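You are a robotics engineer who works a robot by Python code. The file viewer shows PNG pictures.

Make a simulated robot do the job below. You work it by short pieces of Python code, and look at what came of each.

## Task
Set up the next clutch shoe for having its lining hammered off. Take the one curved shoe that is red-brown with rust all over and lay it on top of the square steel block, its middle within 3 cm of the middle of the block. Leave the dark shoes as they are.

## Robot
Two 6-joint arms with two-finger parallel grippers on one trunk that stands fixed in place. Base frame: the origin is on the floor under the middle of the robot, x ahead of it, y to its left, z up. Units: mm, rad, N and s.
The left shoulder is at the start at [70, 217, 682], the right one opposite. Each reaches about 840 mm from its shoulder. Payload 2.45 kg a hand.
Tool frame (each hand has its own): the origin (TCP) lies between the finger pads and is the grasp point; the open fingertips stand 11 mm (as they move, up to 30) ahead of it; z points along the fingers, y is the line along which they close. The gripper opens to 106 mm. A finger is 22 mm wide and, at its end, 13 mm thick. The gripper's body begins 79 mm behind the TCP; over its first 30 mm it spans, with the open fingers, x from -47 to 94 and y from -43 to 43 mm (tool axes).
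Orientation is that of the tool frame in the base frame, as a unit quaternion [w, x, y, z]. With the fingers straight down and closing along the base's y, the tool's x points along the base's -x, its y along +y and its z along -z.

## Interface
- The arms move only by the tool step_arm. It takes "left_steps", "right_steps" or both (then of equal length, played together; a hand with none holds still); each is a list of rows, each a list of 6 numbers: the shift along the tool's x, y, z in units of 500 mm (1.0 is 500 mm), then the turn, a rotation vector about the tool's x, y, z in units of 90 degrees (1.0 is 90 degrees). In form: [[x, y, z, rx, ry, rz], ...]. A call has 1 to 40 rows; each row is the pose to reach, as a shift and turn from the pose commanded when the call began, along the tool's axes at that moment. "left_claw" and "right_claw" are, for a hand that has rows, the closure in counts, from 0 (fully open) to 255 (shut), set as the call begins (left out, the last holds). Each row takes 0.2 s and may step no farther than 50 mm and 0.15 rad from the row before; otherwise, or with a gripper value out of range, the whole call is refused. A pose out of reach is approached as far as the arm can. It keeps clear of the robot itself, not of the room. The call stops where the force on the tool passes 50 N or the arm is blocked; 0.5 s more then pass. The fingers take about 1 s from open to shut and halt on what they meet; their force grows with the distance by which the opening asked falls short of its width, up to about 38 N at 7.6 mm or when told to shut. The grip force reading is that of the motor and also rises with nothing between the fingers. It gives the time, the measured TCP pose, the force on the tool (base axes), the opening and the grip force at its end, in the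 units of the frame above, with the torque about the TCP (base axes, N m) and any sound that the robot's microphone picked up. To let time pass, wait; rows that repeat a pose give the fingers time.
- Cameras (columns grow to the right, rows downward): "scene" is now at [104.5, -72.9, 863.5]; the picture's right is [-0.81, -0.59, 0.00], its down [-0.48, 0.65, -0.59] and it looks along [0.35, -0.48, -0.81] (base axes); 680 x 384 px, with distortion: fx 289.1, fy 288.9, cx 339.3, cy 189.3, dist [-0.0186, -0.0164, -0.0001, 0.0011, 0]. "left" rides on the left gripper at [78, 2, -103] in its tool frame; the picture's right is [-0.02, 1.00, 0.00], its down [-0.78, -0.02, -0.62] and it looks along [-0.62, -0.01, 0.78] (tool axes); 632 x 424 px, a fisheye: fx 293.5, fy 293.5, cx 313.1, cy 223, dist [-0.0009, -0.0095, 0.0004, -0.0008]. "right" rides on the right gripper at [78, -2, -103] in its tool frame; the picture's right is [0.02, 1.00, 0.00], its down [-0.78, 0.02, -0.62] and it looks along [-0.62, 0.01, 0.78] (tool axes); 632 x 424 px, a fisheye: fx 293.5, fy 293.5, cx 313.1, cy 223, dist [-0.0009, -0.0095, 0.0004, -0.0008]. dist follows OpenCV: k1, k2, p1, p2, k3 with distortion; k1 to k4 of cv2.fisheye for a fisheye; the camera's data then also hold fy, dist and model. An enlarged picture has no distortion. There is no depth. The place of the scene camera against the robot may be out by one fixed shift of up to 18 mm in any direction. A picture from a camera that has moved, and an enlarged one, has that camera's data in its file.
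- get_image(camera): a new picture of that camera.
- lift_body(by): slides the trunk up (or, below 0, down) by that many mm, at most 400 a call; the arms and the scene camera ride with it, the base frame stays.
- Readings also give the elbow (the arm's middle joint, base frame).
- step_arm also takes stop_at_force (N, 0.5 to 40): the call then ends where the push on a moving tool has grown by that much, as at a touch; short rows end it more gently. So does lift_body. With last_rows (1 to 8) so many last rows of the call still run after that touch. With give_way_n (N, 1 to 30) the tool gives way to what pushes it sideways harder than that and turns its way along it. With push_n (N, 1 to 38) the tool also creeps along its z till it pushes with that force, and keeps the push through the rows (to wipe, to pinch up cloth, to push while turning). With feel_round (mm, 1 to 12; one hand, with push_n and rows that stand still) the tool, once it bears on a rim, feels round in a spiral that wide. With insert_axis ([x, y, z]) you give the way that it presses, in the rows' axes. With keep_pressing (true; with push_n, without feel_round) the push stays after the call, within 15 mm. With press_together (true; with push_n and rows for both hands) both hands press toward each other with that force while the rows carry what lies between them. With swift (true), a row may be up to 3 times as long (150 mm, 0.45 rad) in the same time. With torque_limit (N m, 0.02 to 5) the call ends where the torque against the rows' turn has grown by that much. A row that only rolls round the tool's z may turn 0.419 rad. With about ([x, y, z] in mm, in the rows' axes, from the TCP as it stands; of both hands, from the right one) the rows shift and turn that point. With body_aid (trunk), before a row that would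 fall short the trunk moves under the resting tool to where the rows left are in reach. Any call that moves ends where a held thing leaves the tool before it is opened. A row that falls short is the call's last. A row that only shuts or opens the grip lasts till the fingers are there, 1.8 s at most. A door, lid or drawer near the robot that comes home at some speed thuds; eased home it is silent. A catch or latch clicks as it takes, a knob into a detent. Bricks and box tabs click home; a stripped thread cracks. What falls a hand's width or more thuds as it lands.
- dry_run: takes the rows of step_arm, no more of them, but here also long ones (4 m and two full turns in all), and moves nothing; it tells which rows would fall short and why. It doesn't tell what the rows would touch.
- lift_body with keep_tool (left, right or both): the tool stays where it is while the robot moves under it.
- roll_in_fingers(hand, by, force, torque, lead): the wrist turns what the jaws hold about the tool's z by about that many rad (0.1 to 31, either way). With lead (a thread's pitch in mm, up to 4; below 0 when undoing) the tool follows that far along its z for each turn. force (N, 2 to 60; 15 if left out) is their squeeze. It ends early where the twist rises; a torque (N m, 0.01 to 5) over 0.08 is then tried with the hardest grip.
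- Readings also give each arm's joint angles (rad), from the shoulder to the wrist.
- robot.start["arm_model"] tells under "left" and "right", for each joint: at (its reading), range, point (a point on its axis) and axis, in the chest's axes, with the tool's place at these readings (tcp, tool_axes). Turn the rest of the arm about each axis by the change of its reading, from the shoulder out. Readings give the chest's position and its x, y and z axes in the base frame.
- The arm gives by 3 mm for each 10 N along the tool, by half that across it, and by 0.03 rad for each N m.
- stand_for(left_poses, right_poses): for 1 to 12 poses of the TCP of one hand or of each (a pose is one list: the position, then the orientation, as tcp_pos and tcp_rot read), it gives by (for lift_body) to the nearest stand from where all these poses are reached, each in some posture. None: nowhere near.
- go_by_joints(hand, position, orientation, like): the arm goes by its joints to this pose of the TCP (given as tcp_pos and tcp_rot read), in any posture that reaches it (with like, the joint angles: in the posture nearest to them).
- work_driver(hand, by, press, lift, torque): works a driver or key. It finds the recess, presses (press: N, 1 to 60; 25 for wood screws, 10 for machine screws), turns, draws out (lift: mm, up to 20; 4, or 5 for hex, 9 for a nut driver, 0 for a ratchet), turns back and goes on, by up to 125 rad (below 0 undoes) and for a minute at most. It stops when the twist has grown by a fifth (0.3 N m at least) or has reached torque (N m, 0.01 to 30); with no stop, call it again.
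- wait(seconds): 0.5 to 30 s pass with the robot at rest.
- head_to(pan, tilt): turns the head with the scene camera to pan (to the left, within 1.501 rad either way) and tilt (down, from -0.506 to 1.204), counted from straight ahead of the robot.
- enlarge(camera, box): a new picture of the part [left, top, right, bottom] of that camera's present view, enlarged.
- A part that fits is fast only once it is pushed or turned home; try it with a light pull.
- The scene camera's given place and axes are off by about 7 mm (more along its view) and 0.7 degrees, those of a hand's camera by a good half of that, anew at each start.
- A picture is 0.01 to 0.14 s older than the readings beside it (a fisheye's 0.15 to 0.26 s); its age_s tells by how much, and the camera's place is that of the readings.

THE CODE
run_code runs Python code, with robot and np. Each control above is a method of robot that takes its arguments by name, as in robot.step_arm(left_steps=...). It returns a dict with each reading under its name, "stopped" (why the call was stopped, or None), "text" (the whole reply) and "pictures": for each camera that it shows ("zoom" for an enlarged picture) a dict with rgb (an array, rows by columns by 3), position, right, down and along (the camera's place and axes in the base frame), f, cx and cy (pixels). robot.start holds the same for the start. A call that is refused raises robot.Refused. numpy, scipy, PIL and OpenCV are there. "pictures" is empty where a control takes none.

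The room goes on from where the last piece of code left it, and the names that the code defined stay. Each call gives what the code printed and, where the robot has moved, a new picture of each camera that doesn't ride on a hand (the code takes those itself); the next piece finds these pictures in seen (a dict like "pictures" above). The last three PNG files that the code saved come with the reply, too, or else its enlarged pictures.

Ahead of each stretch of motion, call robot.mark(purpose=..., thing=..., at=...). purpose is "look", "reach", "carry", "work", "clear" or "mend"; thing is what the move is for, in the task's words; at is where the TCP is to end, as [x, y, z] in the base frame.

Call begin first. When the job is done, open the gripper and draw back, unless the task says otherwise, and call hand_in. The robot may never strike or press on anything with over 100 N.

Request:
begin()

```text
The code runs in /workdir/runs/start0.
t: 0.0
left_tcp_pos: [531.4, 215.1, 306.3]
left_tcp_rot: [-0.001, 0.0, 1.0, -0.001]
left_wrist_force: [0.2, 0.6, 0.9]
left_ft_torque: [0.04, 0.01, -0.01]
left_finger_gap: 106.1
left_finger_force: 0.0
left_joint angles: [0.435, 0.0, 0.0, 1.543, 0.0, -1.976, 0.0]
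left_elbow: [223.6, 216.1, 425.1]
right_tcp_pos: [346.9, -360.0, 304.5]
right_tcp_rot: [-0.001, 0.0, 1.0, 0.0]
right_wrist_force: [-0.2, -0.5, 0.5]
right_ft_torque: [-0.01, 0.02, -0.04]
right_finger_gap: 105.8
right_finger_force: 0.0
right_joint angles: [-0.429, 1.375, 0.0, 2.15, 1.171, -1.316, 0.588]
right_elbow: [73.8, -510.6, 617.3]
trunk travel left (down, up): [-155.0, 785.0]
chest position: [1.9, -1.0, 681.3]
chest axes: [[1.0, -0.0002, -0.0024], [0.0002, 1.0, 0.001], [0.0024, -0.001, 1.0]]
head pan, tilt: [-0.941, 0.935]
at 0 s; pictures: scene
```

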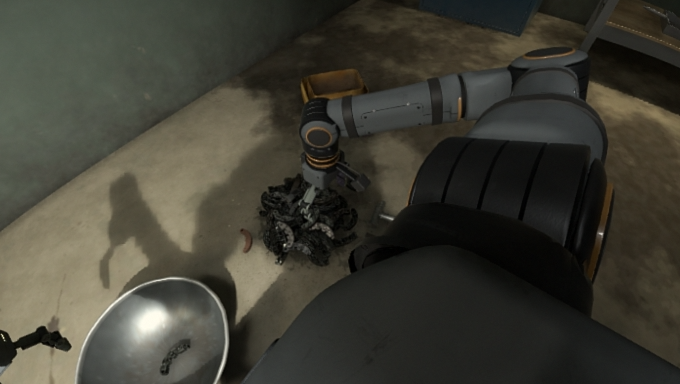

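```python
from PIL import Image
print(robot.start.keys())
print(robot.start['arm_model'])
def save(p,name,s=1):
    im=Image.fromarray(np.asarray(p['rgb']).astype('uint8'))
    if s!=1: im=im.resize((int(im.width*s),int(im.height*s)),Image.LANCZOS)
    im.save(name)
r=robot.get_image(camera='right'); pr=r['pictures']['right']; save(pr,'r.png',2)
print({k:v for k,v in pr.items() if k!='rgb'})
r=robot.get_image(camera='left'); pl=r['pictures']['left']; save(pl,'l.png',2)
r=robot.enlarge(camera='scene',box=[220,150,420,290]); pz=r['pictures']['zoom']; save(pz,'z.png')
print({k:v for k,v in pz.items() if k!='rgb'}, pz['rgb'].shape)
```

```text
dict_keys(['stopped', 'text', 't', 'left_tcp_pos', 'left_tcp_rot', 'left_wrist_force', 'left_ft_torque', 'left_finger_gap', 'left_finger_force', 'left_joint angles', 'left_elbow', 'right_tcp_pos', 'right_tcp_rot', 'right_wrist_force', 'right_ft_torque', 'right_finger_gap', 'right_finger_force', 'right_joint angles', 'right_elbow', 'trunk travel left (down, up)', 'chest position', 'chest axes', 'head pan, tilt', 'pictures', 'arm_model'])
{'left': {'at': [0.43494, 0.00052, 0.0, 1.54235, 0.0007, -1.97606, 0.00017], 'range': [[-1.15192, 2.96706], [-0.40143, 2.56563], [0.0, 0.0], [0.03491, 2.51327], [-2.86234, 2.86234], [-2.00713, 0.95993], [-3.00197, 3.00197]], 'point': [[68.4, 148.4, 0.5], [68.4, 217.4, 0.4], [106.2, 217.3, -80.5], [221.2, 217.3, -256.7], [327.6, 217.3, -242.8], [528.8, 217.4, -155.6], [529.0, 217.3, -210.6]], 'axis': [[0.0, -1.0, 0.001], [0.9059, 0.0004, 0.4236], [0.0, 0.0, 0.0], [0.0002, -1.0, 0.0006], [-0.9176, -0.0004, -0.3976], [-0.0001, -1.0, 0.0012], [-0.0036, 0.0012, 1.0]], 'slides': [False, False, False, False, False, False, False], 'tcp': [529.6, 217.1, -372.6], 'tool_axes': [[-1.0, -0.0002, -0.0036], [-0.0002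, 1.0, -0.0012], [0.0036, -0.0012, -1.0]]}, 'right': {'at': [-0.4297, 1.3748, 0.0, 2.1499, 1.17112, -1.31528, 0.58748], 'range': [[-1.15192, 2.96706], [-0.40143, 2.56563], [0.0, 0.0], [0.03491, 2.51327], [-2.86234, 2.86234], [-2.00713, 0.95993], [-3.00197, 3.00197]], 'point': [[68.4, -147.0, 0.8], [68.4, -216.0, 0.8], [61.1, -303.6, -14.9], [71.3, -508.0, -63.9], [167.1, -476.9, -100.8], [343.8, -359.3, -155.7], [344.0, -359.3, -210.7]], 'axis': [[0.0, -1.0, 0.001], [-0.9101, 0.0004, 0.4144], [0.0, 0.0, 0.0], [0.4064, -0.1938, 0.8929], [0.8059, 0.5366, -0.2504], [0.5548, -0.832, 0.0026], [0.0035, -0.0008, -1.0]], 'slides': [False, False, False, False, False, False, False], 'tcp': [344.6, -359.4, -372.7], 'tool_axes': [[-1.0, -0.0006, -0.0035], [-0.0006, 1.0, -0.0008], [0.0035, -0.0008, -1.0]]}}
{'position': array([ 268.6, -362.7,  409.2]), 'right': array([-2.210e-02,  9.998e-01,  2.000e-04]), 'down': array([0.7841, 0.0172, 0.6204]), 'along': array([ 0.6202,  0.0139, -0.7843]), 'f': 293.5, 'cx': 313.1, 'cy': 223.0, 'fy': 293.5, 'dist': array([-0.0009, -0.0095,  0.0004, -0.0008]), 'model': 'fisheye', 'age_s': 0.184}
{'position': array([104.5, -72.9, 863.5]), 'right': array([-0.8082, -0.5889,  0.0014]), 'down': array([-0.4754,  0.6511, -0.5917]), 'along': array([ 0.3475, -0.4789, -0.8062]), 'f': 788.5, 'cx': 393.6, 'cy': 107.6, 'age_s': 0.045} (385, 680, 3)
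at 0 s; pictures: r.png, l.png, z.png
```

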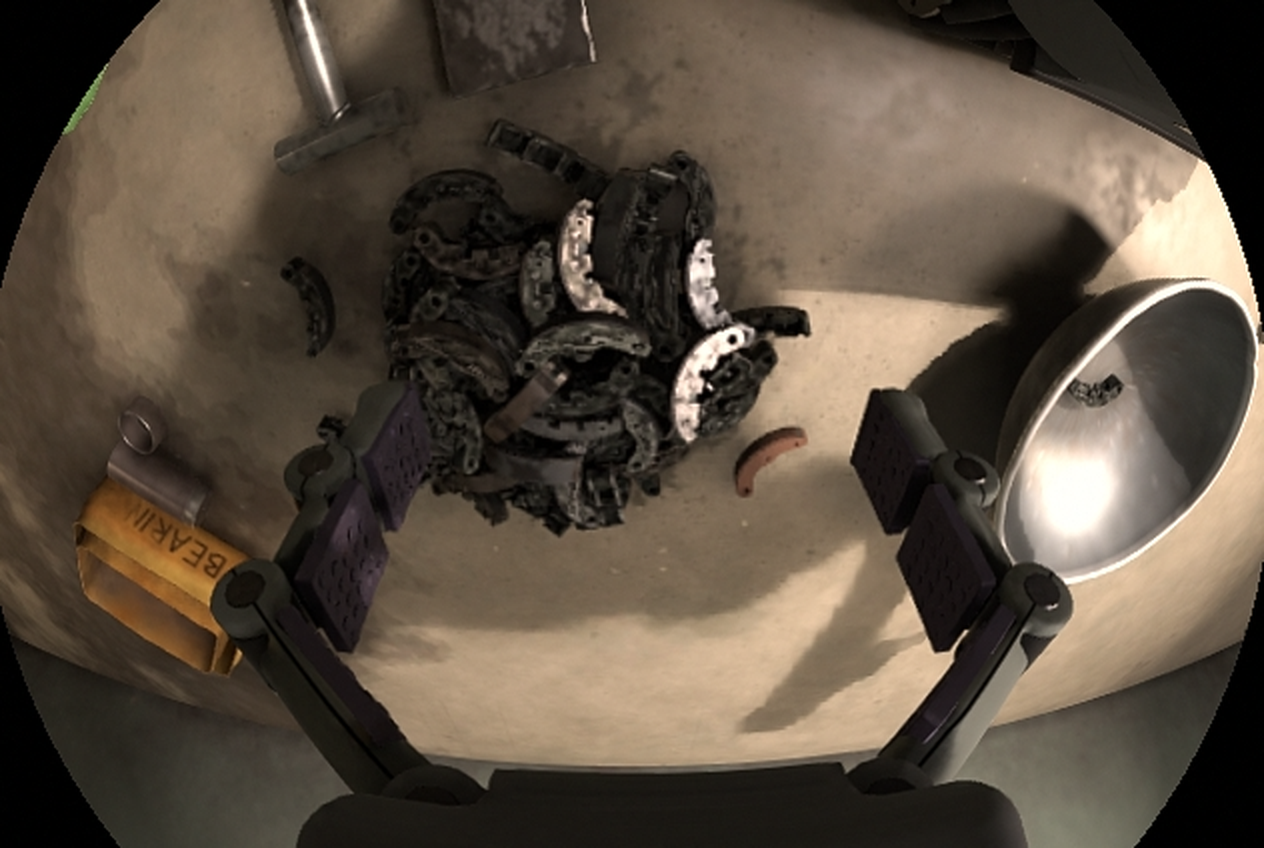

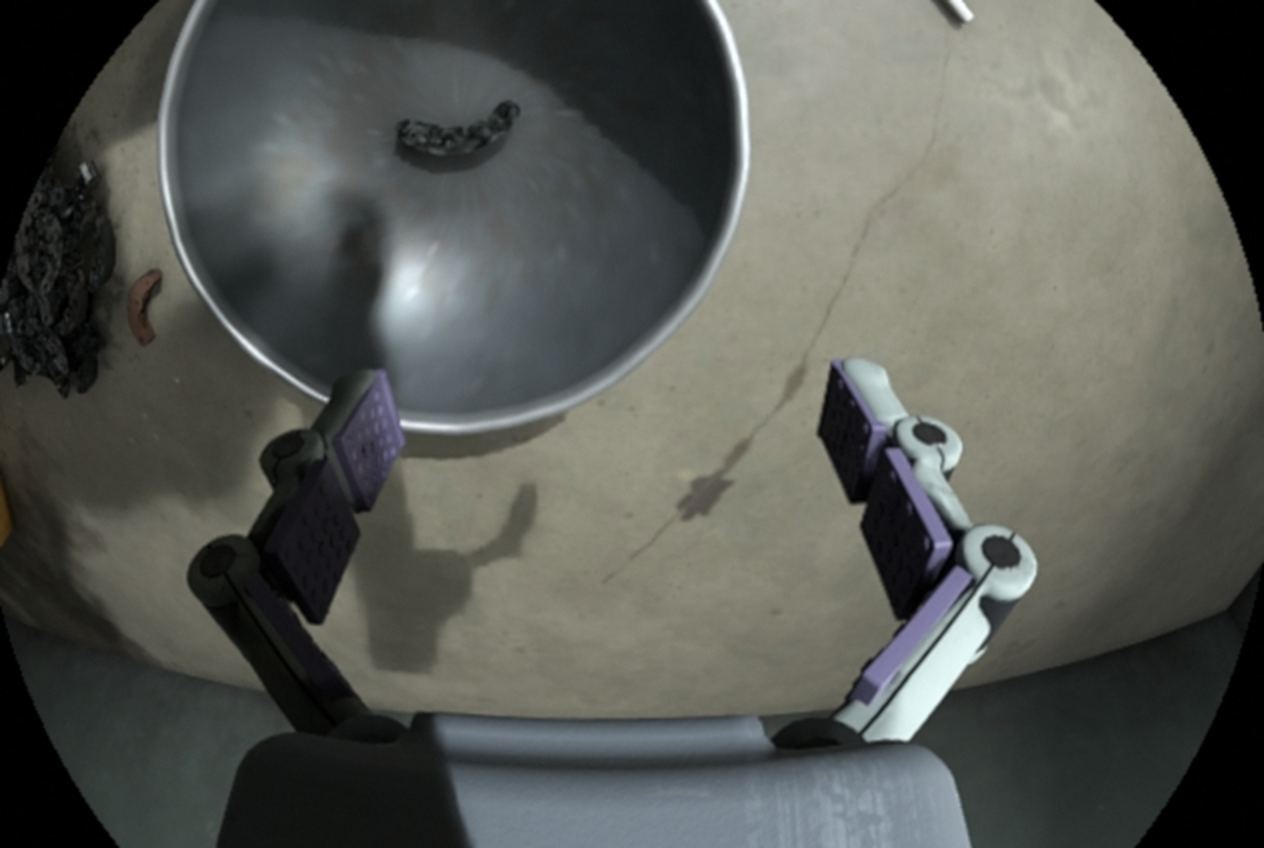

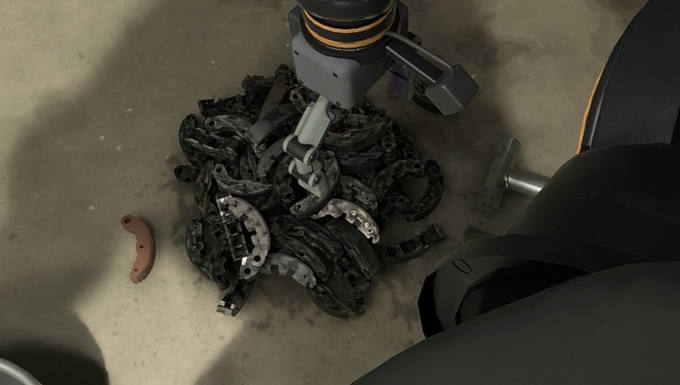

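```python
import cv2
def ray(p,u,v):
    f=p['f'];fy=p.get('fy',f)
    K=np.array([[f,0,p['cx']],[0,fy,p['cy']],[0,0,1.]])
    pt=np.array([[[u,v]]],float)
    if p.get('model')=='fisheye':
        x=(u-p['cx'])/f;y=(v-p['cy'])/fy
        td=np.hypot(x,y);th=td;k=p['dist']
        for i in range(30): th=td/(1+k[0]*th**2+k[1]*th**4+k[2]*th**6+k[3]*th**8)
        d=np.sin(th)*(x/td*np.array(p['right'])+y/td*np.array(p['down']))+np.cos(th)*np.array(p['along'])
        return d/np.linalg.norm(d)
    elif p.get('dist') is not None:
        x,y=cv2.undistortPoints(pt,K,np.array(p['dist']))[0,0]
    else:
        x=(u-p['cx'])/f;y=(v-p['cy'])/fy
    d=x*np.array(p['right'])+y*np.array(p['down'])+np.array(p['along'])
    return d/np.linalg.norm(d)
def onz(p,u,v,z):
    d=ray(p,u,v);o=np.array(p['position']);return o+d*(z-o[2])/d[2]
def tri(obs):
    A=np.zeros((3,3));b=np.zeros(3)
    for p,u,v in obs:
        d=ray(p,u,v);M=np.eye(3)-np.outer(d,d);A+=M;b+=M@np.array(p['position'])
    X=np.linalg.solve(A,b)
    return X,[float(np.linalg.norm(np.cross(X-np.array(p['position']),ray(p,u,v)))) for p,u,v in obs]
np.set_printoptions(precision=3,suppress=True)
for n,(u,v) in dict(shoe=(765/2,450/2),b1=(455/2,95/2),b2=(595/2,62/2),b3=(435/2,0),ham=(340/2,130/2)).items():
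    print(n,[onz(pr,u,v,z) for z in (0,20,50,100)])
print(onz(pz,142,248,10))
print(tri([(pr,765/2,450/2),(pz,144,246),(pl,137/2,305/2)]))
z1=robot.enlarge(camera='right',box=[350,195,420,265])['pictures']['zoom'];save(z1,'z1.png')
z2=robot.enlarge(camera='right',box=[190,0,330,90])['pictures']['zoom'];save(z2,'z2.png')
z3=robot.enlarge(camera='scene',box=[220,220,280,260])['pictures']['zoom'];save(z3,'z3.png')
for z in (z1,z2,z3): print({k:v for k,v in z.items() if k!='rgb'}, z['rgb'].shape)
```

```text
shoe [array([ 594.053, -228.935,    0.   ]), array([ 578.146, -235.473,   20.   ]), array([ 554.286, -245.279,   50.   ]), array([ 514.519, -261.624,  100.   ])]
b1 [array([ 293.068, -477.52 ,    0.   ]), array([ 291.873, -471.908,   20.   ]), array([ 290.079, -463.49 ,   50.   ]), array([ 287.089, -449.46 ,  100.   ])]
b2 [array([ 274.387, -382.768,    0.   ]), array([ 274.104, -381.787,   20.   ]), array([ 273.68 , -380.316,   50.   ]), array([ 272.973, -377.864,  100.   ])]
b3 [array([ 222.184, -489.029,    0.   ]), array([ 224.453, -482.855,   20.   ]), array([ 227.856, -473.593,   50.   ]), array([ 233.527, -458.157,  100.   ])]
ham [array([ 307.918, -566.97 ,    0.   ]), array([ 305.996, -556.986,   20.   ]), array([ 303.113, -542.01 ,   50.   ]), array([ 298.309, -517.051,  100.   ])]
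[ 591.832 -236.725   10.   ]
(array([ 584.319, -236.32 ,   19.048]), [4.668821933779262, 2.619729972701221, 2.2347136338188913])
{'position': array([ 268.6, -362.7,  409.2]), 'right': array([-0.022,  1.   ,  0.   ]), 'down': array([0.784, 0.017, 0.62 ]), 'along': array([ 0.62 ,  0.014, -0.784]), 'f': 2357.7, 'cx': -286.4, 'cy': 255.8, 'age_s': 0.184} (632, 632, 3)
{'position': array([ 268.6, -362.7,  409.2]), 'right': array([-0.022,  1.   ,  0.   ]), 'down': array([0.784, 0.017, 0.62 ]), 'along': array([ 0.62 ,  0.014, -0.784]), 'f': 973.5, 'cx': 561.2, 'cy': 1062.1, 'age_s': 0.184} (632, 632, 3)
{'position': array([104.5, -72.9, 863.5]), 'right': array([-0.808, -0.589,  0.001]), 'down': array([-0.475,  0.651, -0.592]), 'along': array([ 0.347, -0.479, -0.806]), 'f': 2756.0, 'cx': 1195.7, 'cy': -293.4, 'age_s': 0.045} (385, 680, 3)
at 0 s; pictures: z1.png, z2.png, z3.png
```

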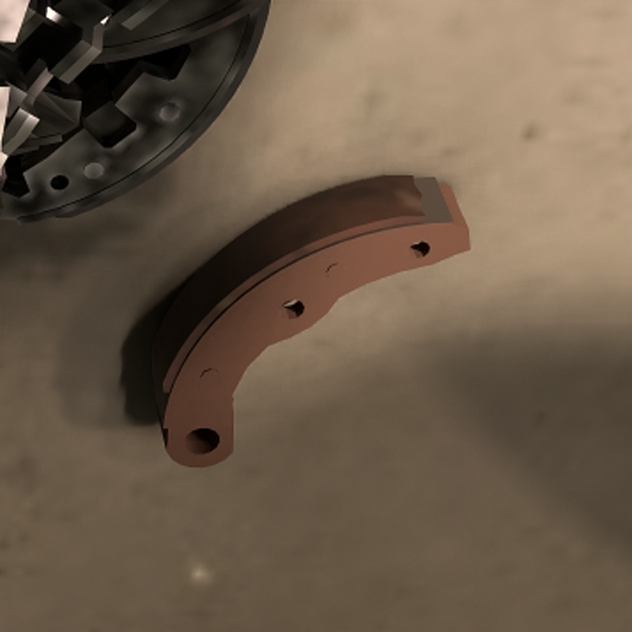

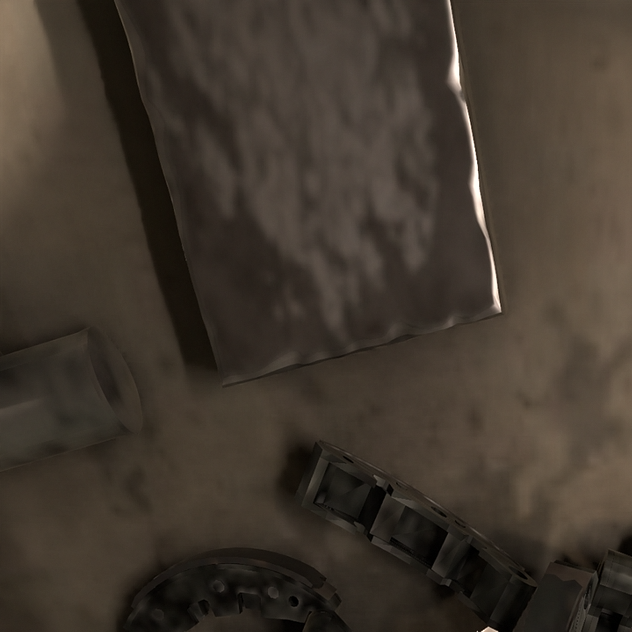

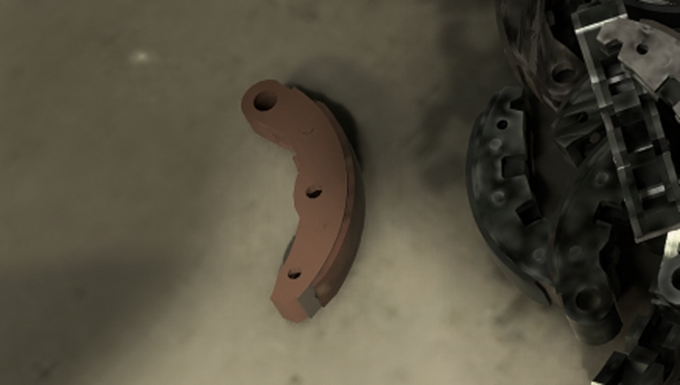

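```python
z4=robot.enlarge(camera='left',box=[45,125,100,180])['pictures']['zoom'];save(z4,'z4.png')
z5=robot.enlarge(camera='scene',box=[335,190,435,260])['pictures']['zoom']
a=np.clip((z5['rgb']/255.)**0.55*255,0,255);save({'rgb':a},'z5.png',2)
z6=robot.enlarge(camera='right',box=[170,50,420,280])['pictures']['zoom'];a=np.clip((z6['rgb']/255.)**0.7*255,0,255);save({'rgb':a},'z6.png',2)
for a,b in [((202,440),(265,100)),((293,308),(313,192)),((420,247),(294,273))]:
    print(tri([(z1,*a),(z3,*b)]))
```

```text
(array([ 621.47 , -247.691,   27.437]), [1.366681793287486, 1.366681793287468])
(array([ 583.629, -233.798,   26.627]), [0.9718196958894295, 0.9718196958896544])
(array([ 567.485, -210.048,   25.765]), [1.0063122791813843, 1.0063122791816466])
at 0 s; pictures: z4.png, z5.png, z6.png
```

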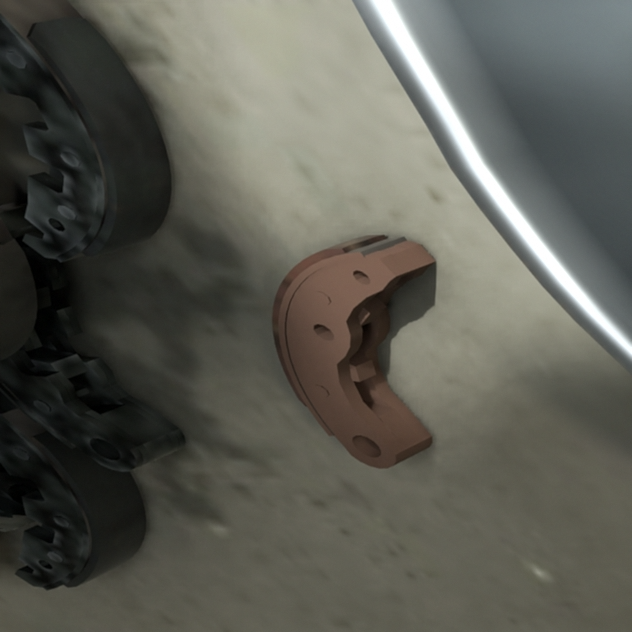

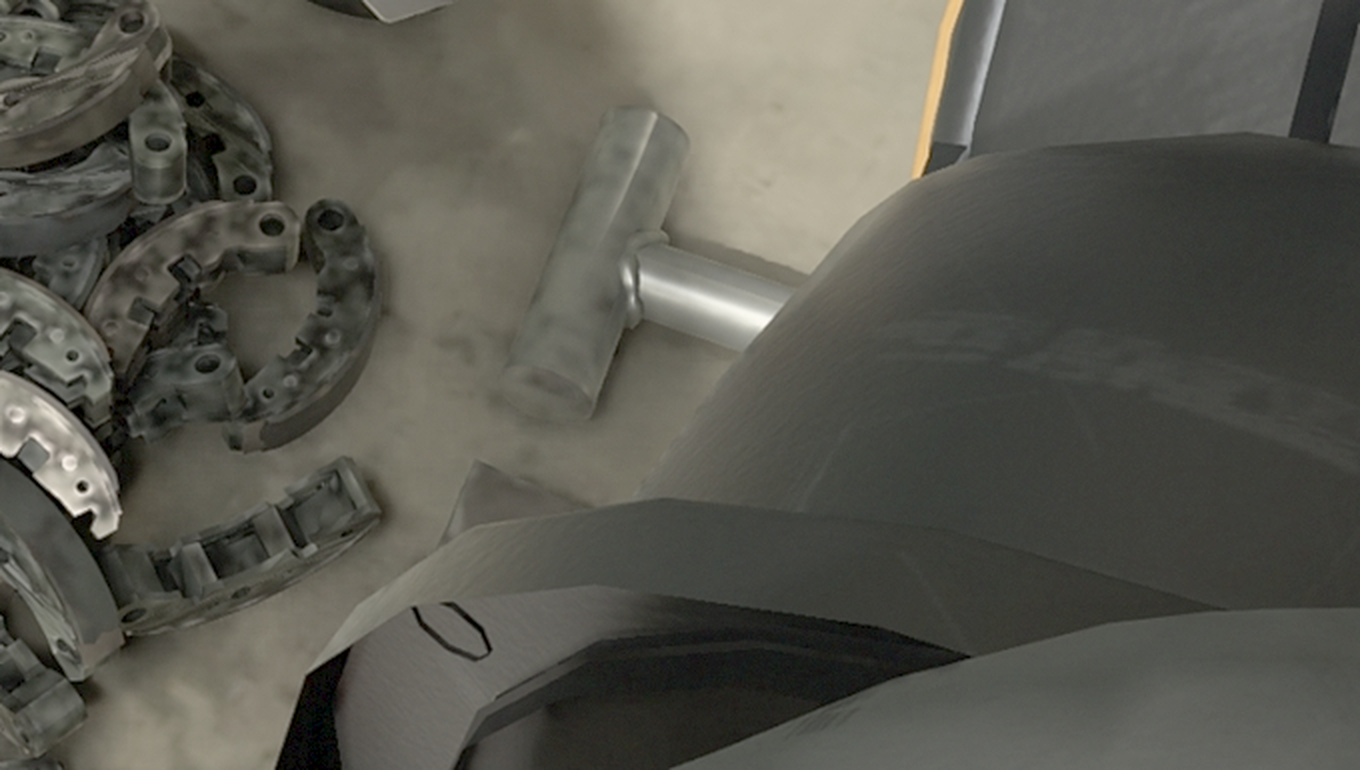

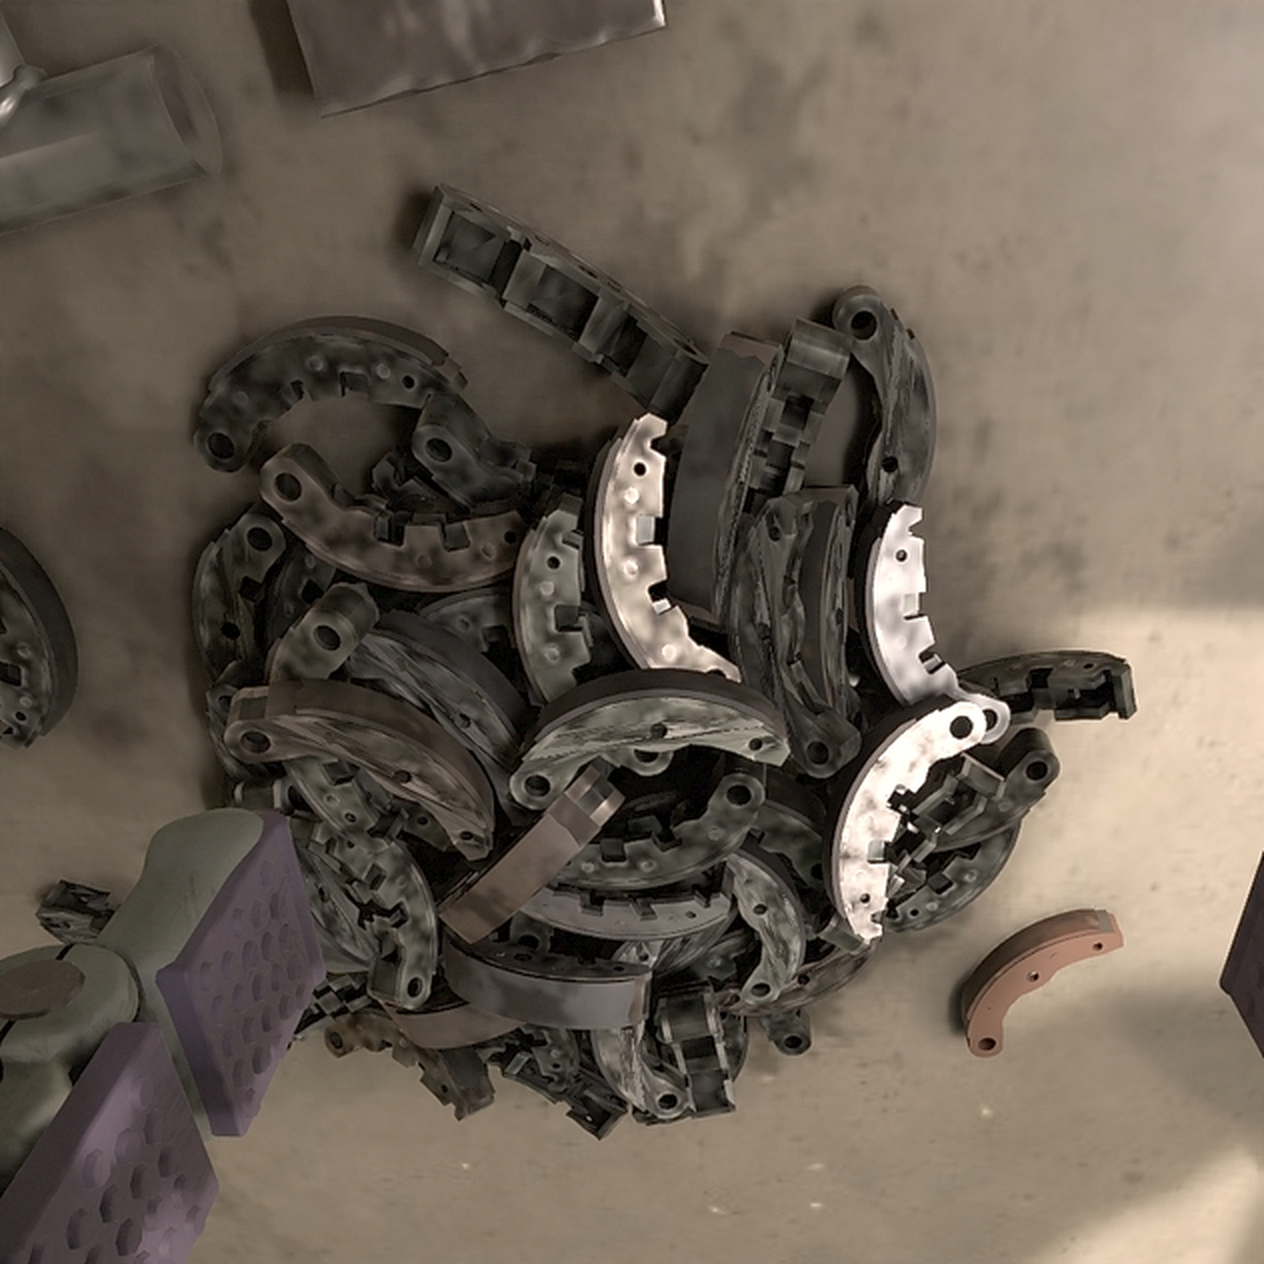

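```python
for a,b,c in [((202,440),(265,100),(365,445)),((293,308),(313,192),(323,332)),((420,247),(294,273),(361,277))]:
    print(tri([(z1,*a),(z3,*b),(z4,*c)]), tri([(z1,*a),(z4,*c)]))
print('block corner',tri([(z5,477/2,461/2),(z2,224,385)]))
print('hole A',tri([(z5,330/2,220/2),(z6,218/2,445/2)]))
print('hole B',tri([(z5,271/2,226/2),(z6,287/2,487/2)]))
print('hole C',tri([(z5,207/2,364/2),(z6,437/2,450/2)]))
print('hole D',tri([(z5,267/2,394/2),(z6,408/2,382/2)]))
print('hole E',tri([(z5,82/2,486/2),(z6,640/2,469/2)]))
print('white hole',tri([(pz,256,258),(z6,961/2,726/2)]))
for z in (20,30,40,50,60):
    a=onz(z2,224,385,z);b=onz(z2,502,314,z);c=onz(z2,115,0,z);d=onz(z2,452,0,z)
    print(z,a,b,np.linalg.norm(a-b),c,d)
# shoe outline
for n,uv in dict(tip=(470,248),tip2=(465,226),o1=(400,222),o2=(330,232),o3=(270,262),o4=(215,310),o5=(180,360),o6=(165,420),e=(195,467),i1=(233,440),i2=(234,398),i3=(268,346),i4=(310,326),i5=(338,299),i6=(400,272)).items():
    print(n,onz(z1,*uv,22))
print('bottom', [onz(z1,*uv,0) for uv in [(400,176),(330,185),(270,213),(215,255),(170,310)]])
print('pile shoe edge', [onz(z1,*uv,22) for uv in [(268,10),(245,75),(190,140),(120,190),(40,220)]])
print('pile shoe holes',tri([(z1,60,182),(z3,502,125)]))
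print('left view height',onz(z4,436,262,0),onz(z4,431,440,0))
```

```text
(array([ 622.242, -247.299,   24.617]), [0.7855188056868909, 2.531607091436746, 2.2906465635104714]) (array([ 621.275, -246.309,   24.264]), [1.0971199045309536, 1.097119904531044])
(array([ 584.372, -233.405,   24.184]), [0.5826426073538716, 1.8729074372502206, 1.6651944725206536]) (array([ 583.731, -232.642,   23.893]), [0.7814281517532844, 0.7814281517534213])
(array([ 567.973, -209.636,   23.808]), [0.5150100002198515, 1.7863308331278596, 1.4451728242239816]) (array([ 567.347, -208.988,   23.486]), [0.580311248860973, 0.5803112488609941])
block corner (array([ 288.961, -465.08 ,   57.666]), [4.450259971228074, 4.450259971228133])
hole A (array([ 360.762, -497.936,   79.152]), [2.5863772551314312, 2.5863772551314668])
hole B (array([ 362.613, -470.97 ,  108.717]), [1.6925740563598342, 1.6925740563596703])
hole C (array([ 363.887, -442.226,   70.473]), [1.8963406835060015, 1.8963406835059027])
hole D (array([ 350.638, -452.586,   52.   ]), [2.643253267023687, 2.6432532670237068])
hole E (array([ 365.654, -386.675,   79.49 ]), [1.218232252109179, 1.218232252109251])
white hole (array([ 445.609, -289.341,   72.615]), [1.0903013641090507, 1.0903013641090091])
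20 [ 295.004 -472.933   20.   ] [ 274.461 -381.254   20.   ] 93.95285671572016 [ 208.637 -486.05    20.   ] [ 206.596 -393.868   20.   ]
30 [ 294.326 -470.101   30.   ] [ 274.311 -380.777   30.   ] 91.53885731398015 [ 210.177 -482.881   30.   ] [ 208.189 -393.067   30.   ]
40 [ 293.648 -467.269   40.   ] [ 274.16 -380.3    40.  ] 89.12485791224023 [ 211.718 -479.712   40.   ] [ 209.782 -392.266   40.   ]
50 [ 292.969 -464.436   50.   ] [ 274.009 -379.824   50.   ] 86.7108585105002 [ 213.259 -476.542   50.   ] [ 211.375 -391.466   50.   ]
60 [ 292.291 -461.604   60.   ] [ 273.859 -379.347   60.   ] 84.29685910876024 [ 214.799 -473.373   60.   ] [ 212.969 -390.665   60.   ]
tip [ 569.243 -197.929   22.   ]
tip2 [ 563.491 -200.249   22.   ]
o1 [ 562.746 -213.936   22.   ]
o2 [ 565.673 -227.946   22.   ]
o3 [ 573.882 -239.067   22.   ]
o4 [ 587.175 -248.592   22.   ]
o5 [ 601.386 -254.015   22.   ]
o6 [ 618.975 -254.795   22.   ]
e [ 633.08  -246.021   22.   ]
i1 [ 624.649 -238.771   22.   ]
i2 [ 612.134 -240.544   22.   ]
i3 [ 596.987 -235.594   22.   ]
i4 [ 591.17  -227.535   22.   ]
i5 [ 583.576 -222.927   22.   ]
i6 [ 575.963 -211.246   22.   ]
bottom [array([ 567.012, -208.017,    0.   ]), array([ 569.75 , -222.658,    0.   ]), array([ 577.616, -234.344,    0.   ]), array([ 589.523, -244.543,    0.   ]), array([ 605.498, -252.25 ,    0.   ])]
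pile shoe edge [array([ 511.82, -249.95,   22.  ]), array([ 526.983, -251.951,   22.   ]), array([ 542.925, -260.485,   22.   ]), array([ 555.774, -272.971,   22.   ]), array([ 563.861, -288.522,   22.   ])]
pile shoe holes (array([ 547.889, -287.627,   31.647]), [0.8522162236067047, 0.8522162236068049])
left view height [ 569.532 -207.042    0.   ] [ 629.277 -249.916    0.   ]
at 0 s; pictures: none, as the robot has not moved
```

```python
from scipy.spatial.transform import Rotation as R, Slerp
from scipy.optimize import least_squares
ps=robot.start['pictures']['scene']
Lp=[(198,10),(167,150),(185,255),(260,355),(450,428),(600,385),(700,290),(743,150),(715,10)]
Sp=[(78,375),(90,333),(125,294),(175,278),(210,292),(226,325),(222,370)]
def res(x):
    return [np.linalg.norm(onz(pl,u/2,v/2,x[2])[:2]-x[:2])-x[3] for u,v in Lp]+[np.linalg.norm(onz(ps,u,v,x[2])[:2]-x[:2])-x[3] for u,v in Sp]
s=least_squares(res,[500,100,100,170]);print('bowl',s.x,s.fun)
def Rdown(yaw):
    return R.from_euler('z',yaw,degrees=True)*R.from_matrix(np.diag([-1.,1,-1]))
def q(Rr):
    x=Rr.as_quat();return [float(x[3]),float(x[0]),float(x[1]),float(x[2])]
def fromq(a): return R.from_quat([a[1],a[2],a[3],a[0]])
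G=[585.5,-237.5,34]
for yaw in (-36,):
    r=robot.stand_for(right_poses=[G+q(Rdown(yaw)),[585,-237,180]+q(Rdown(yaw)),[240,-428,80]+q(Rdown(yaw)),[240,-428,200]+q(Rdown(yaw))]);print(r['text'])
    r=robot.stand_for(right_poses=[G+q(Rdown(yaw))]);print(r['text'])
```

```text
bowl [501.726 108.684 119.887 167.98 ] [ 1.307 -3.179 -0.288 -3.031 -3.287 -5.136 -3.29  -3.025 -1.983  5.538
  6.308  5.853  0.803 -1.499 -0.483  5.393]
by: None
by: None
at 0 s; pictures: scene
```

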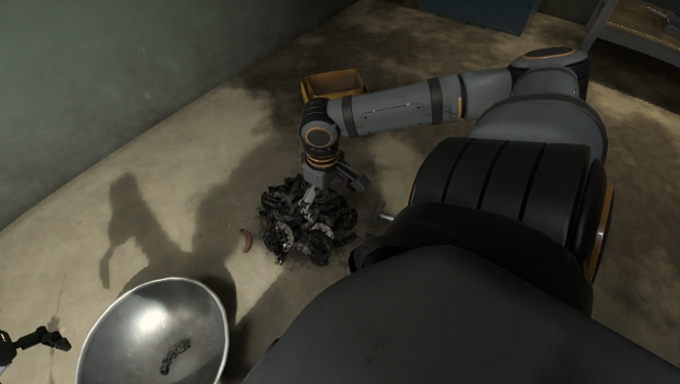

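```python
AM=robot.start['arm_model']
def fk(hand,qq,pts=False):
    m=AM[hand];Rt=np.eye(3);t=np.zeros(3);P=[]
    for i in range(7):
        ax=np.array(m['axis'][i]);p=np.array(m['point'][i])
        P.append(Rt@p+t)
        if np.linalg.norm(ax)<.5: continue
        Ri=R.from_rotvec(ax/np.linalg.norm(ax)*(qq[i]-m['at'][i])).as_matrix()
        t=Rt@(p-Ri@p)+t;Rt=Rt@Ri
    pos=Rt@np.array(m['tcp'])+t;Ro=Rt@np.array(m['tool_axes']).T
    return (pos,Ro,P) if pts else (pos,Ro)
C0=np.array(robot.start['chest position']);CA=np.array(robot.start['chest axes']).T
idx=[0,1,3,4,5,6]
def ik(hand,pos,Rr,dz,q0=None):
    m=AM[hand];q0=np.array(m['at'] if q0 is None else q0,float)
    pc=CA.T@(np.array(pos)-C0-[0,0,dz]);Rc=CA.T@Rr.as_matrix()
    lo=np.array(m['range'])[idx,0];hi=np.array(m['range'])[idx,1]
    def f(x):
        qq=np.zeros(7);qq[idx]=x;p,Ro=fk(hand,qq)
        return np.r_[p-pc,200*R.from_matrix(Ro@Rc.T).as_rotvec()]
    s=least_squares(f,np.clip(q0[idx],lo+1e-4,hi-1e-4),bounds=(lo,hi))
    qq=np.zeros(7);qq[idx]=s.x
    return qq,np.linalg.norm(s.fun[:3]),np.linalg.norm(s.fun[3:])/200
for dz in (-60,-80,-100,-120,-140,-155):
    print(dz,ik('right',G,Rdown(-36),dz))
    for yaw in (-36,-70):
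        print('    place',yaw,ik('right',[240,-428,80],Rdown(yaw),dz),ik('right',[240,-428,180],Rdown(yaw),dz))
print(robot.stand_for(right_poses=[[585,-237,100]+q(Rdown(-36))])['text'])
print(robot.stand_for(right_poses=[[585,-237,60]+q(Rdown(-36))])['text'])
print(robot.stand_for(right_poses=[[240,-428,80]+q(Rdown(-36))])['text'])
print(q(Rdown(-36)),q(Rdown(0)))
```

```text
-60 (array([ 0.842,  0.032,  0.   ,  0.19 ,  0.025, -1.003,  0.591]), np.float64(6.981860838968479), np.float64(0.02992493934559558))
    place -36 (array([-0.772,  1.074,  0.   ,  1.841,  0.885, -0.951,  0.921]), np.float64(1.2710574864626038e-13), np.float64(3.667816229185175e-16)) (array([-0.856,  1.571,  0.   ,  2.024,  1.125, -0.971,  1.254]), np.float64(33.74408751055645), np.float64(0.147130399037753))
    place -70 (array([-0.772,  1.074,  0.   ,  1.841,  0.885, -0.951,  1.514]), np.float64(2.8563464471519893e-13), np.float64(3.521519209751516e-16)) (array([-0.856,  1.571,  0.   ,  2.024,  1.125, -0.971,  1.847]), np.float64(33.73552400717138), np.float64(0.1471010137170983))
-80 (array([ 0.873,  0.033,  0.   ,  0.19 ,  0.024, -1.063,  0.591]), np.float64(0.39787956242848577), np.float64(0.0017816032627243357))
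    place -36 (array([-0.89 ,  1.295,  0.   ,  1.907,  0.966, -0.827,  1.074]), np.float64(2.7847474288855413e-13), np.float64(1.663274118933597e-16)) (array([-0.795,  1.571,  0.   ,  2.049,  1.156, -1.071,  1.252]), np.float64(40.15197041441905), np.float64(0.18737044625542673))
    place -70 (array([-0.89 ,  1.295,  0.   ,  1.907,  0.966, -0.827,  1.667]), np.float64(1.1368683772161603e-13), np.float64(2.6841374071814266e-16)) (array([-0.795,  1.571,  0.   ,  2.049,  1.156, -1.071,  1.846]), np.float64(40.14343944882812), np.float64(0.18733732442615414))
-100 (array([ 0.711,  0.035,  0.   ,  0.555,  0.027, -1.267,  0.597]), np.float64(1.7053025658242404e-13), np.float64(4.3718878149026675e-16))
    place -36 (array([-1.023,  1.571,  0.   ,  1.947,  1.034, -0.675,  1.273]), np.float64(6.851127898083701), np.float64(0.021970003398233386)) (array([-0.733,  1.571,  0.   ,  2.073,  1.188, -1.168,  1.252]), np.float64(45.70969814316848), np.float64(0.2248406792097675))
    place -70 (array([-1.023,  1.571,  0.   ,  1.947,  1.034, -0.675,  1.866]), np.float64(6.843818325547469), np.float64(0.021949500902704037)) (array([-0.733,  1.571,  0.   ,  2.073,  1.188, -1.168,  1.846]), np.float64(45.70156320018285), np.float64(0.22480287118369546))
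-120 (array([ 0.658,  0.036,  0.   ,  0.71 ,  0.029, -1.369,  0.6  ]), np.float64(1.2710574864626038e-13), np.float64(8.512500390043323e-16))
    place -36 (array([-0.97 ,  1.571,  0.   ,  1.972,  1.064, -0.77 ,  1.263]), np.float64(17.350839849052715), np.float64(0.06269906166270904)) (array([-0.669,  1.571,  0.   ,  2.097,  1.221, -1.262,  1.253]), np.float64(50.615627781333984), np.float64(0.25897492400064315))
    place -70 (array([-0.97 ,  1.571,  0.   ,  1.972,  1.064, -0.77 ,  1.857]), np.float64(17.342900080405673), np.float64(0.06267618351432634)) (array([-0.669,  1.571,  0.   ,  2.097,  1.221, -1.262,  1.847]), np.float64(50.60789456761965), np.float64(0.2589332440072736))
-140 (array([ 0.628,  0.038,  0.   ,  0.824,  0.031, -1.452,  0.602]), np.float64(4.148011930546552e-13), np.float64(5.325692240275006e-16))
    place -36 (array([-0.914,  1.571,  0.   ,  1.998,  1.094, -0.87 ,  1.257]), np.float64(26.236346669115555), np.float64(0.10507565539067767)) (array([-0.604,  1.571,  0.   ,  2.118,  1.256, -1.353,  1.255]), np.float64(55.01108010986877), np.float64(0.2894665838018832))
    place -70 (array([-0.914,  1.571,  0.   ,  1.998,  1.094, -0.87 ,  1.851]), np.float64(26.228302561737713), np.float64(0.10504772484629075)) (array([-0.604,  1.571,  0.   ,  2.118,  1.255, -1.353,  1.849]), np.float64(55.002729186659515), np.float64(0.28942648868337784))
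-155 (array([ 0.613,  0.039,  0.   ,  0.895,  0.032, -1.508,  0.604]), np.float64(2.3437142008433856e-13), np.float64(4.227386472615436e-16))
    place -36 (array([-0.87 ,  1.571,  0.   ,  2.017,  1.117, -0.946,  1.254]), np.float64(31.981079199696865), np.float64(0.13673786218999992)) (array([-0.554,  1.571,  0.   ,  2.134,  1.283, -1.418,  1.257]), np.float64(58.03189532434293), np.float64(0.3098341620272501))
    place -70 (array([-0.87 ,  1.571,  0.   ,  2.017,  1.117, -0.946,  1.848]), np.float64(31.972389933185116), np.float64(0.13671026935916053)) (array([-0.554,  1.571,  0.   ,  2.134,  1.282, -1.418,  1.851]), np.float64(58.023147094828616), np.float64(0.30979513708573675))
by: -100.0
by: None
by: 0.0
[0.0, 0.30901699437494745, 0.9510565162951536, 0.0] [0.0, 0.0, 1.0, 0.0]
at 0 s; pictures: scene
```

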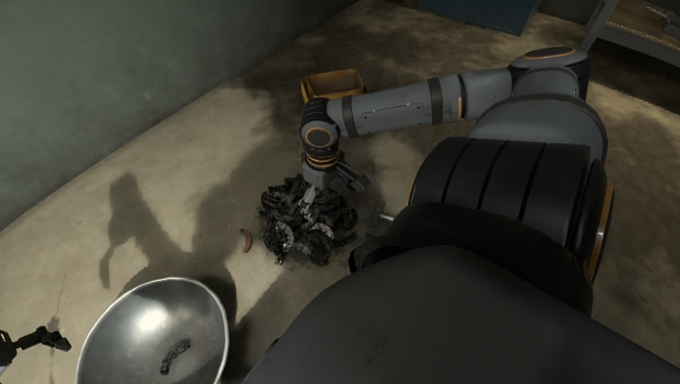

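```python
cur={'p':np.array(robot.start['right_tcp_pos'],float),'R':fromq(robot.start['right_tcp_rot'])}
def rows_for(poses,p0=None,R0=None):
    p0=cur['p'] if p0 is None else p0;R0=cur['R'] if R0 is None else R0
    return [list(map(float,np.r_[R0.inv().apply(np.array(p)-p0)/500,(R0.inv()*Rr).as_rotvec()/(np.pi/2)])) for p,Rr in poses]
for z in (304,250,200,180,165,150,135,34):
    r=robot.dry_run(right_steps=rows_for([([585.5,-237.5,z],Rdown(-36))]));print(z,r['text'])
for z in (250,200,160,120,80,50):
    r=robot.dry_run(right_steps=rows_for([([240,-430,z],Rdown(-36))]));print('place',z,r['text'], ik('right',[240,-430,z],Rdown(-36),0))
```

```text
304 every row is in reach
250 every row is in reach
200 every row is in reach
180 every row is in reach
165 every row is in reach
150 every row is in reach
135 every row is in reach
34 right hand would fall short: row 1 (row 1: the arm is stretched; short by 51.0 mm and 0.087 rad; the last pose is in reach with the trunk moved by -100.0 mm; with body_aid the robot looks for a place from which the rows are in reach)
place 250 right hand would fall short: row 1 (row 1: the arm can't take that pose from this posture; short by 134.0 mm and 0.611 rad; the last pose is in reach with the trunk moved by 100.0 mm; with body_aid the robot looks for a place from which the rows are in reach) (array([-0.824,  1.571,  0.   ,  2.029,  1.147, -1.021,  1.243]), np.float64(37.46625307298558), np.float64(0.16935446560950765))
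place 200 right hand would fall short: row 1 (row 1: the arm can't take that pose from this posture; short by 157.0 mm and 0.593 rad; the last pose is in reach with the trunk moved by 50.0 mm; with body_aid the robot looks for a place from which the rows are in reach) (array([-0.97 ,  1.571,  0.   ,  1.965,  1.072, -0.769,  1.254]), np.float64(17.749896102417143), np.float64(0.06411192628926364))
place 160 right hand would fall short: row 1 (row 1: the arm can't take that pose from this posture; short by 180.0 mm and 0.593 rad; another posture of the arm reaches the last pose; with body_aid the robot looks for a place from which the rows are in reach) (array([-0.896,  1.306,  0.   ,  1.902,  0.975, -0.816,  1.074]), np.float64(3.228085657724633e-13), np.float64(1.8001293382470883e-16))
place 120 right hand would fall short: row 1 (row 1: the arm can't take that pose from this posture; short by 191.0 mm and 0.541 rad; another posture of the arm reaches the last pose; with body_aid the robot looks for a place from which the rows are in reach) (array([-0.697,  0.941,  0.   ,  1.768,  0.828, -0.999,  0.817]), np.float64(1.2710574864626038e-13), np.float64(1.6143385349829143e-16))
place 80 every row is in reach (array([-0.581,  0.75 ,  0.   ,  1.616,  0.731, -1.024,  0.665]), np.float64(2.066006100606756e-12), np.float64(1.2924380506424742e-14))
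place 50 every row is in reach (array([-0.503,  0.647,  0.   ,  1.49 ,  0.677, -1.004,  0.57 ]), np.float64(7.662062729538989e-12), np.float64(5.88420351984682e-14))
at 0 s; pictures: scene
```

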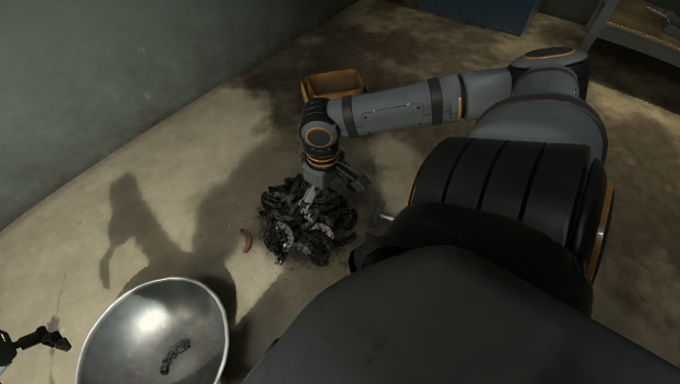

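```python
def ease(n):
    s=np.arange(1,n+1)/n;return 0.5-0.5*np.cos(np.pi*s)
def line(p1,R1,n,p0=None,R0=None):
    p0=cur['p'] if p0 is None else np.array(p0,float);R0=cur['R'] if R0 is None else R0
    sl=Slerp([0,1],R.concatenate([R0,R1]))
    return [(p0+(np.array(p1)-p0)*s,sl(min(s,1))) for s in ease(n)]
def go(poses,**k):
    r=robot.step_arm(right_steps=rows_for(poses),**k)
    if r['stopped'] is None: cur['p']=np.array(poses[-1][0],float);cur['R']=poses[-1][1]
    else: cur['p']=np.array(r['right_tcp_pos'],float);cur['R']=fromq(r['right_tcp_rot'])
    print(r['text']);return r
path=line([585.5,-237.5,225],Rdown(-36),11)
d=robot.dry_run(right_steps=rows_for(path));print(d['text'])
if 'every row' in d['text']:
    robot.mark(purpose='reach',thing='red-brown rusty clutch shoe',at=[585.5,-237.5,115])
    r=go(path,right_claw=148)
    p1=robot.get_image(camera='right')['pictures']['right'];save(p1,'p1.png',2)
    e1=robot.enlarge(camera='right',box=[250,70,380,200])['pictures']['zoom'];save(e1,'e1.png')
```

```text
every row is in reach
t: 3.6
left_tcp_pos: [531.7, 215.3, 306.2]
left_tcp_rot: [-0.001, 0.0, 1.0, 0.0]
left_wrist_force: [0.7, 0.0, -0.5]
left_ft_torque: [0.0, 0.01, 0.02]
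left_finger_gap: 106.1
left_finger_force: 0.1
left_joint angles: [0.436, 0.0, 0.0, 1.543, -0.002, -1.977, 0.0]
left_elbow: [221.6, 214.9, 427.0]
right_tcp_pos: [583.4, -236.4, 228.5]
right_tcp_rot: [0.002, 0.309, 0.951, 0.0]
right_wrist_force: [-0.7, 0.0, 0.2]
right_ft_torque: [0.06, -0.05, 0.03]
right_finger_gap: 44.5
right_finger_force: 0.1
right_joint angles: [0.579, 0.042, 0.0, 1.075, 0.035, -1.648, 0.611]
right_elbow: [257.8, -227.1, 447.1]
right joints allow a turn about the tool's z of: [2.269, -3.491]
trunk travel left (down, up): [-155.0, 785.0]
chest position: [2.2, 0.1, 682.0]
chest axes: [[1.0, 0.0, -0.0034], [0.0, 1.0, 0.0001], [0.0034, -0.0001, 1.0]]
head pan, tilt: [-0.941, 0.935]
at 4 s; pictures: scene, p1.png, e1.png
```

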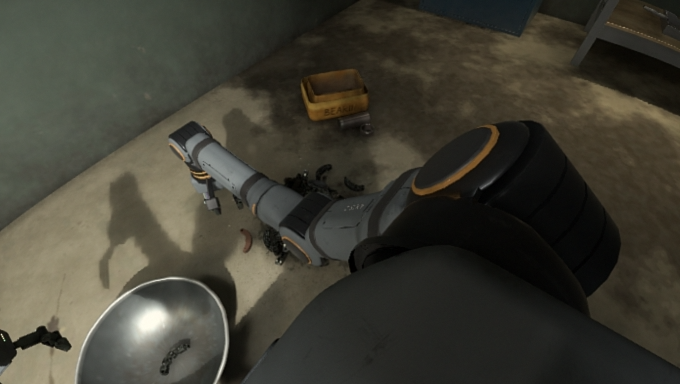

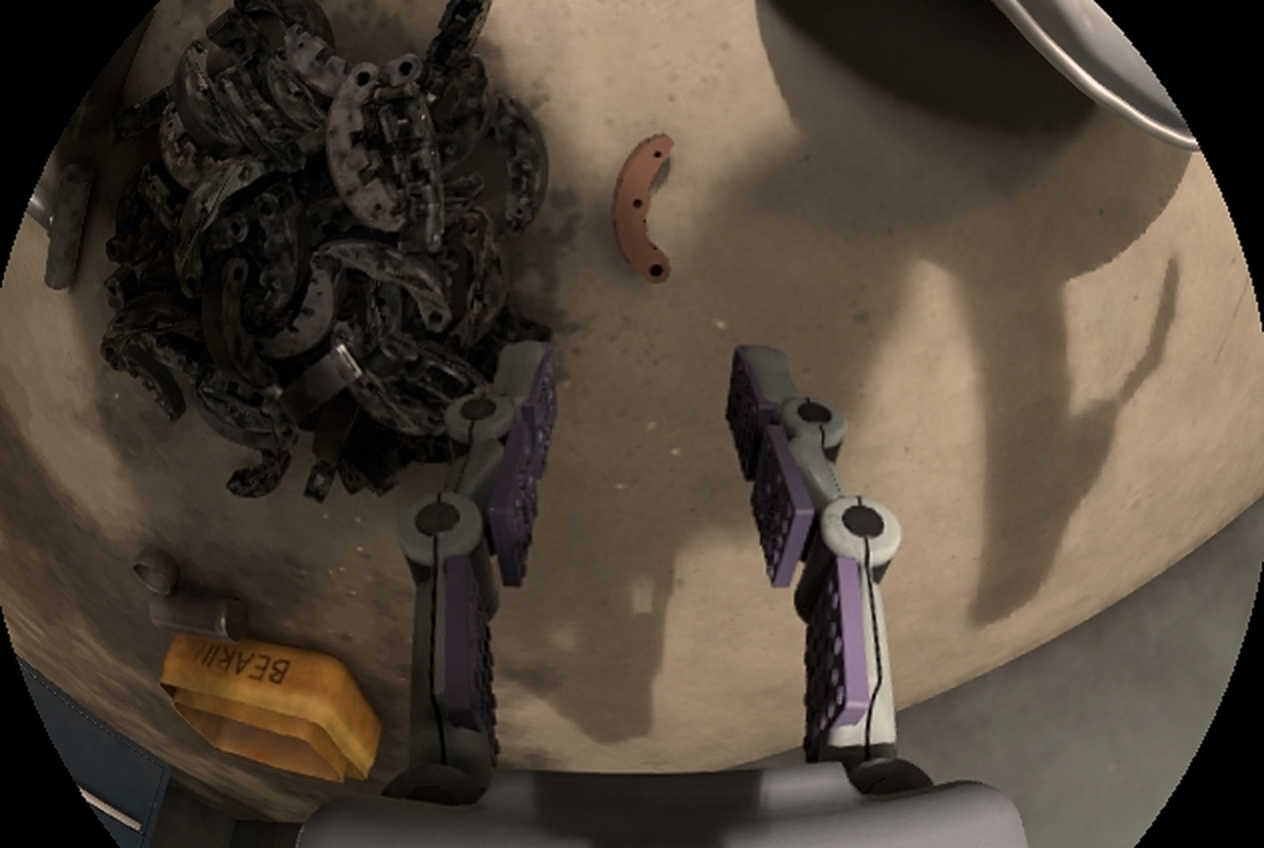

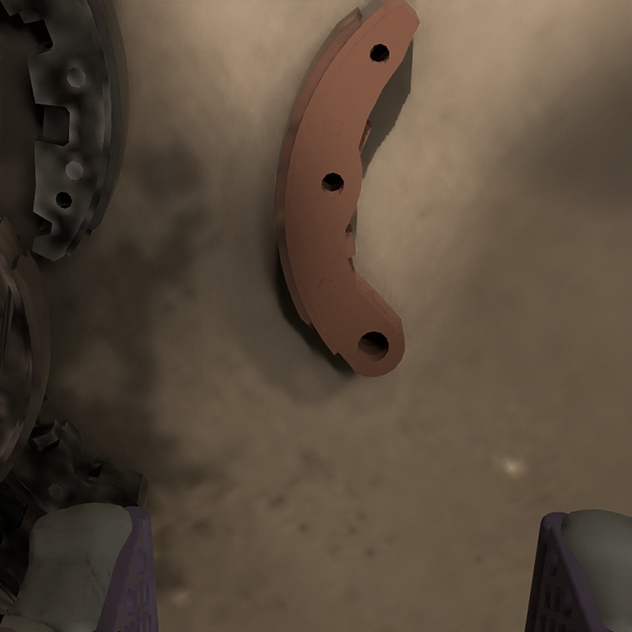

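```python
for a,b in [((202,440),(373,345)),((293,308),(333,182)),((420,247),(379,53))]:
    print(tri([(z1,*a),(e1,*b)]))
print('white hole',tri([(p1,364/2,78/2),(z6,961/2,726/2)]))
print('standing shoe end',tri([(p1,347/2,360/2),(z6,600/2,790/2)]))
e2=robot.enlarge(camera='right',box=[10,0,150,150])['pictures']['zoom'];a=np.clip((e2['rgb']/255.)**0.5*255,0,255);save({'rgb':a},'e2.png',2)
e3=robot.enlarge(camera='right',box=[40,0,290,260])['pictures']['zoom'];a=np.clip((e3['rgb']/255.)**0.6*255,0,255);save({'rgb':a},'e3.png',2)
r=robot.lift_body(by=-115);print(r['text'])
cur['p']=cur['p']+[0,0,-115]
p2=robot.get_image(camera='right')['pictures']['right'];save(p2,'p2.png',2)
```

```text
(array([ 627.413, -246.96 ,   21.509]), [2.3298836439661836, 2.329883643966074])
(array([ 589.22 , -233.237,   20.734]), [2.3850021984118004, 2.3850021984117875])
(array([ 572.677, -209.468,   19.92 ]), [2.5815609711596728, 2.581560971159654])
white hole (array([ 451.152, -288.945,   62.767]), [2.4061199704200678, 2.406119970419922])
standing shoe end (array([ 537.555, -426.622,    9.448]), [29.459721251727824, 29.45972125172794])
t: 5.5
left_tcp_pos: [531.2, 216.8, 192.3]
left_tcp_rot: [-0.001, 0.0, 1.0, 0.0]
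left_wrist_force: [-0.1, -0.1, 0.2]
left_ft_torque: [0.02, -0.02, -0.03]
left_finger_gap: 106.1
left_finger_force: 0.0
left_joint angles: [0.438, 0.0, 0.0, 1.543, -0.002, -1.979, 0.0]
left_elbow: [222.3, 216.9, 309.6]
right_tcp_pos: [583.9, -237.3, 114.0]
right_tcp_rot: [0.002, 0.309, 0.951, 0.0]
right_wrist_force: [-0.5, 0.2, -0.3]
right_ft_torque: [-0.01, 0.03, -0.03]
right_finger_gap: 44.5
right_finger_force: 0.0
right_joint angles: [0.583, 0.042, 0.0, 1.073, 0.035, -1.649, 0.609]
right_elbow: [260.7, -228.6, 333.9]
trunk travel left (down, up): [-40.0, 900.0]
chest position: [2.3, 0.3, 567.0]
chest axes: [[1.0, 0.0, -0.0033], [0.0, 1.0, 0.0001], [0.0033, -0.0001, 1.0]]
head pan, tilt: [-0.941, 0.935]
at 6 s; pictures: scene, e2.png, e3.png, p2.png
```

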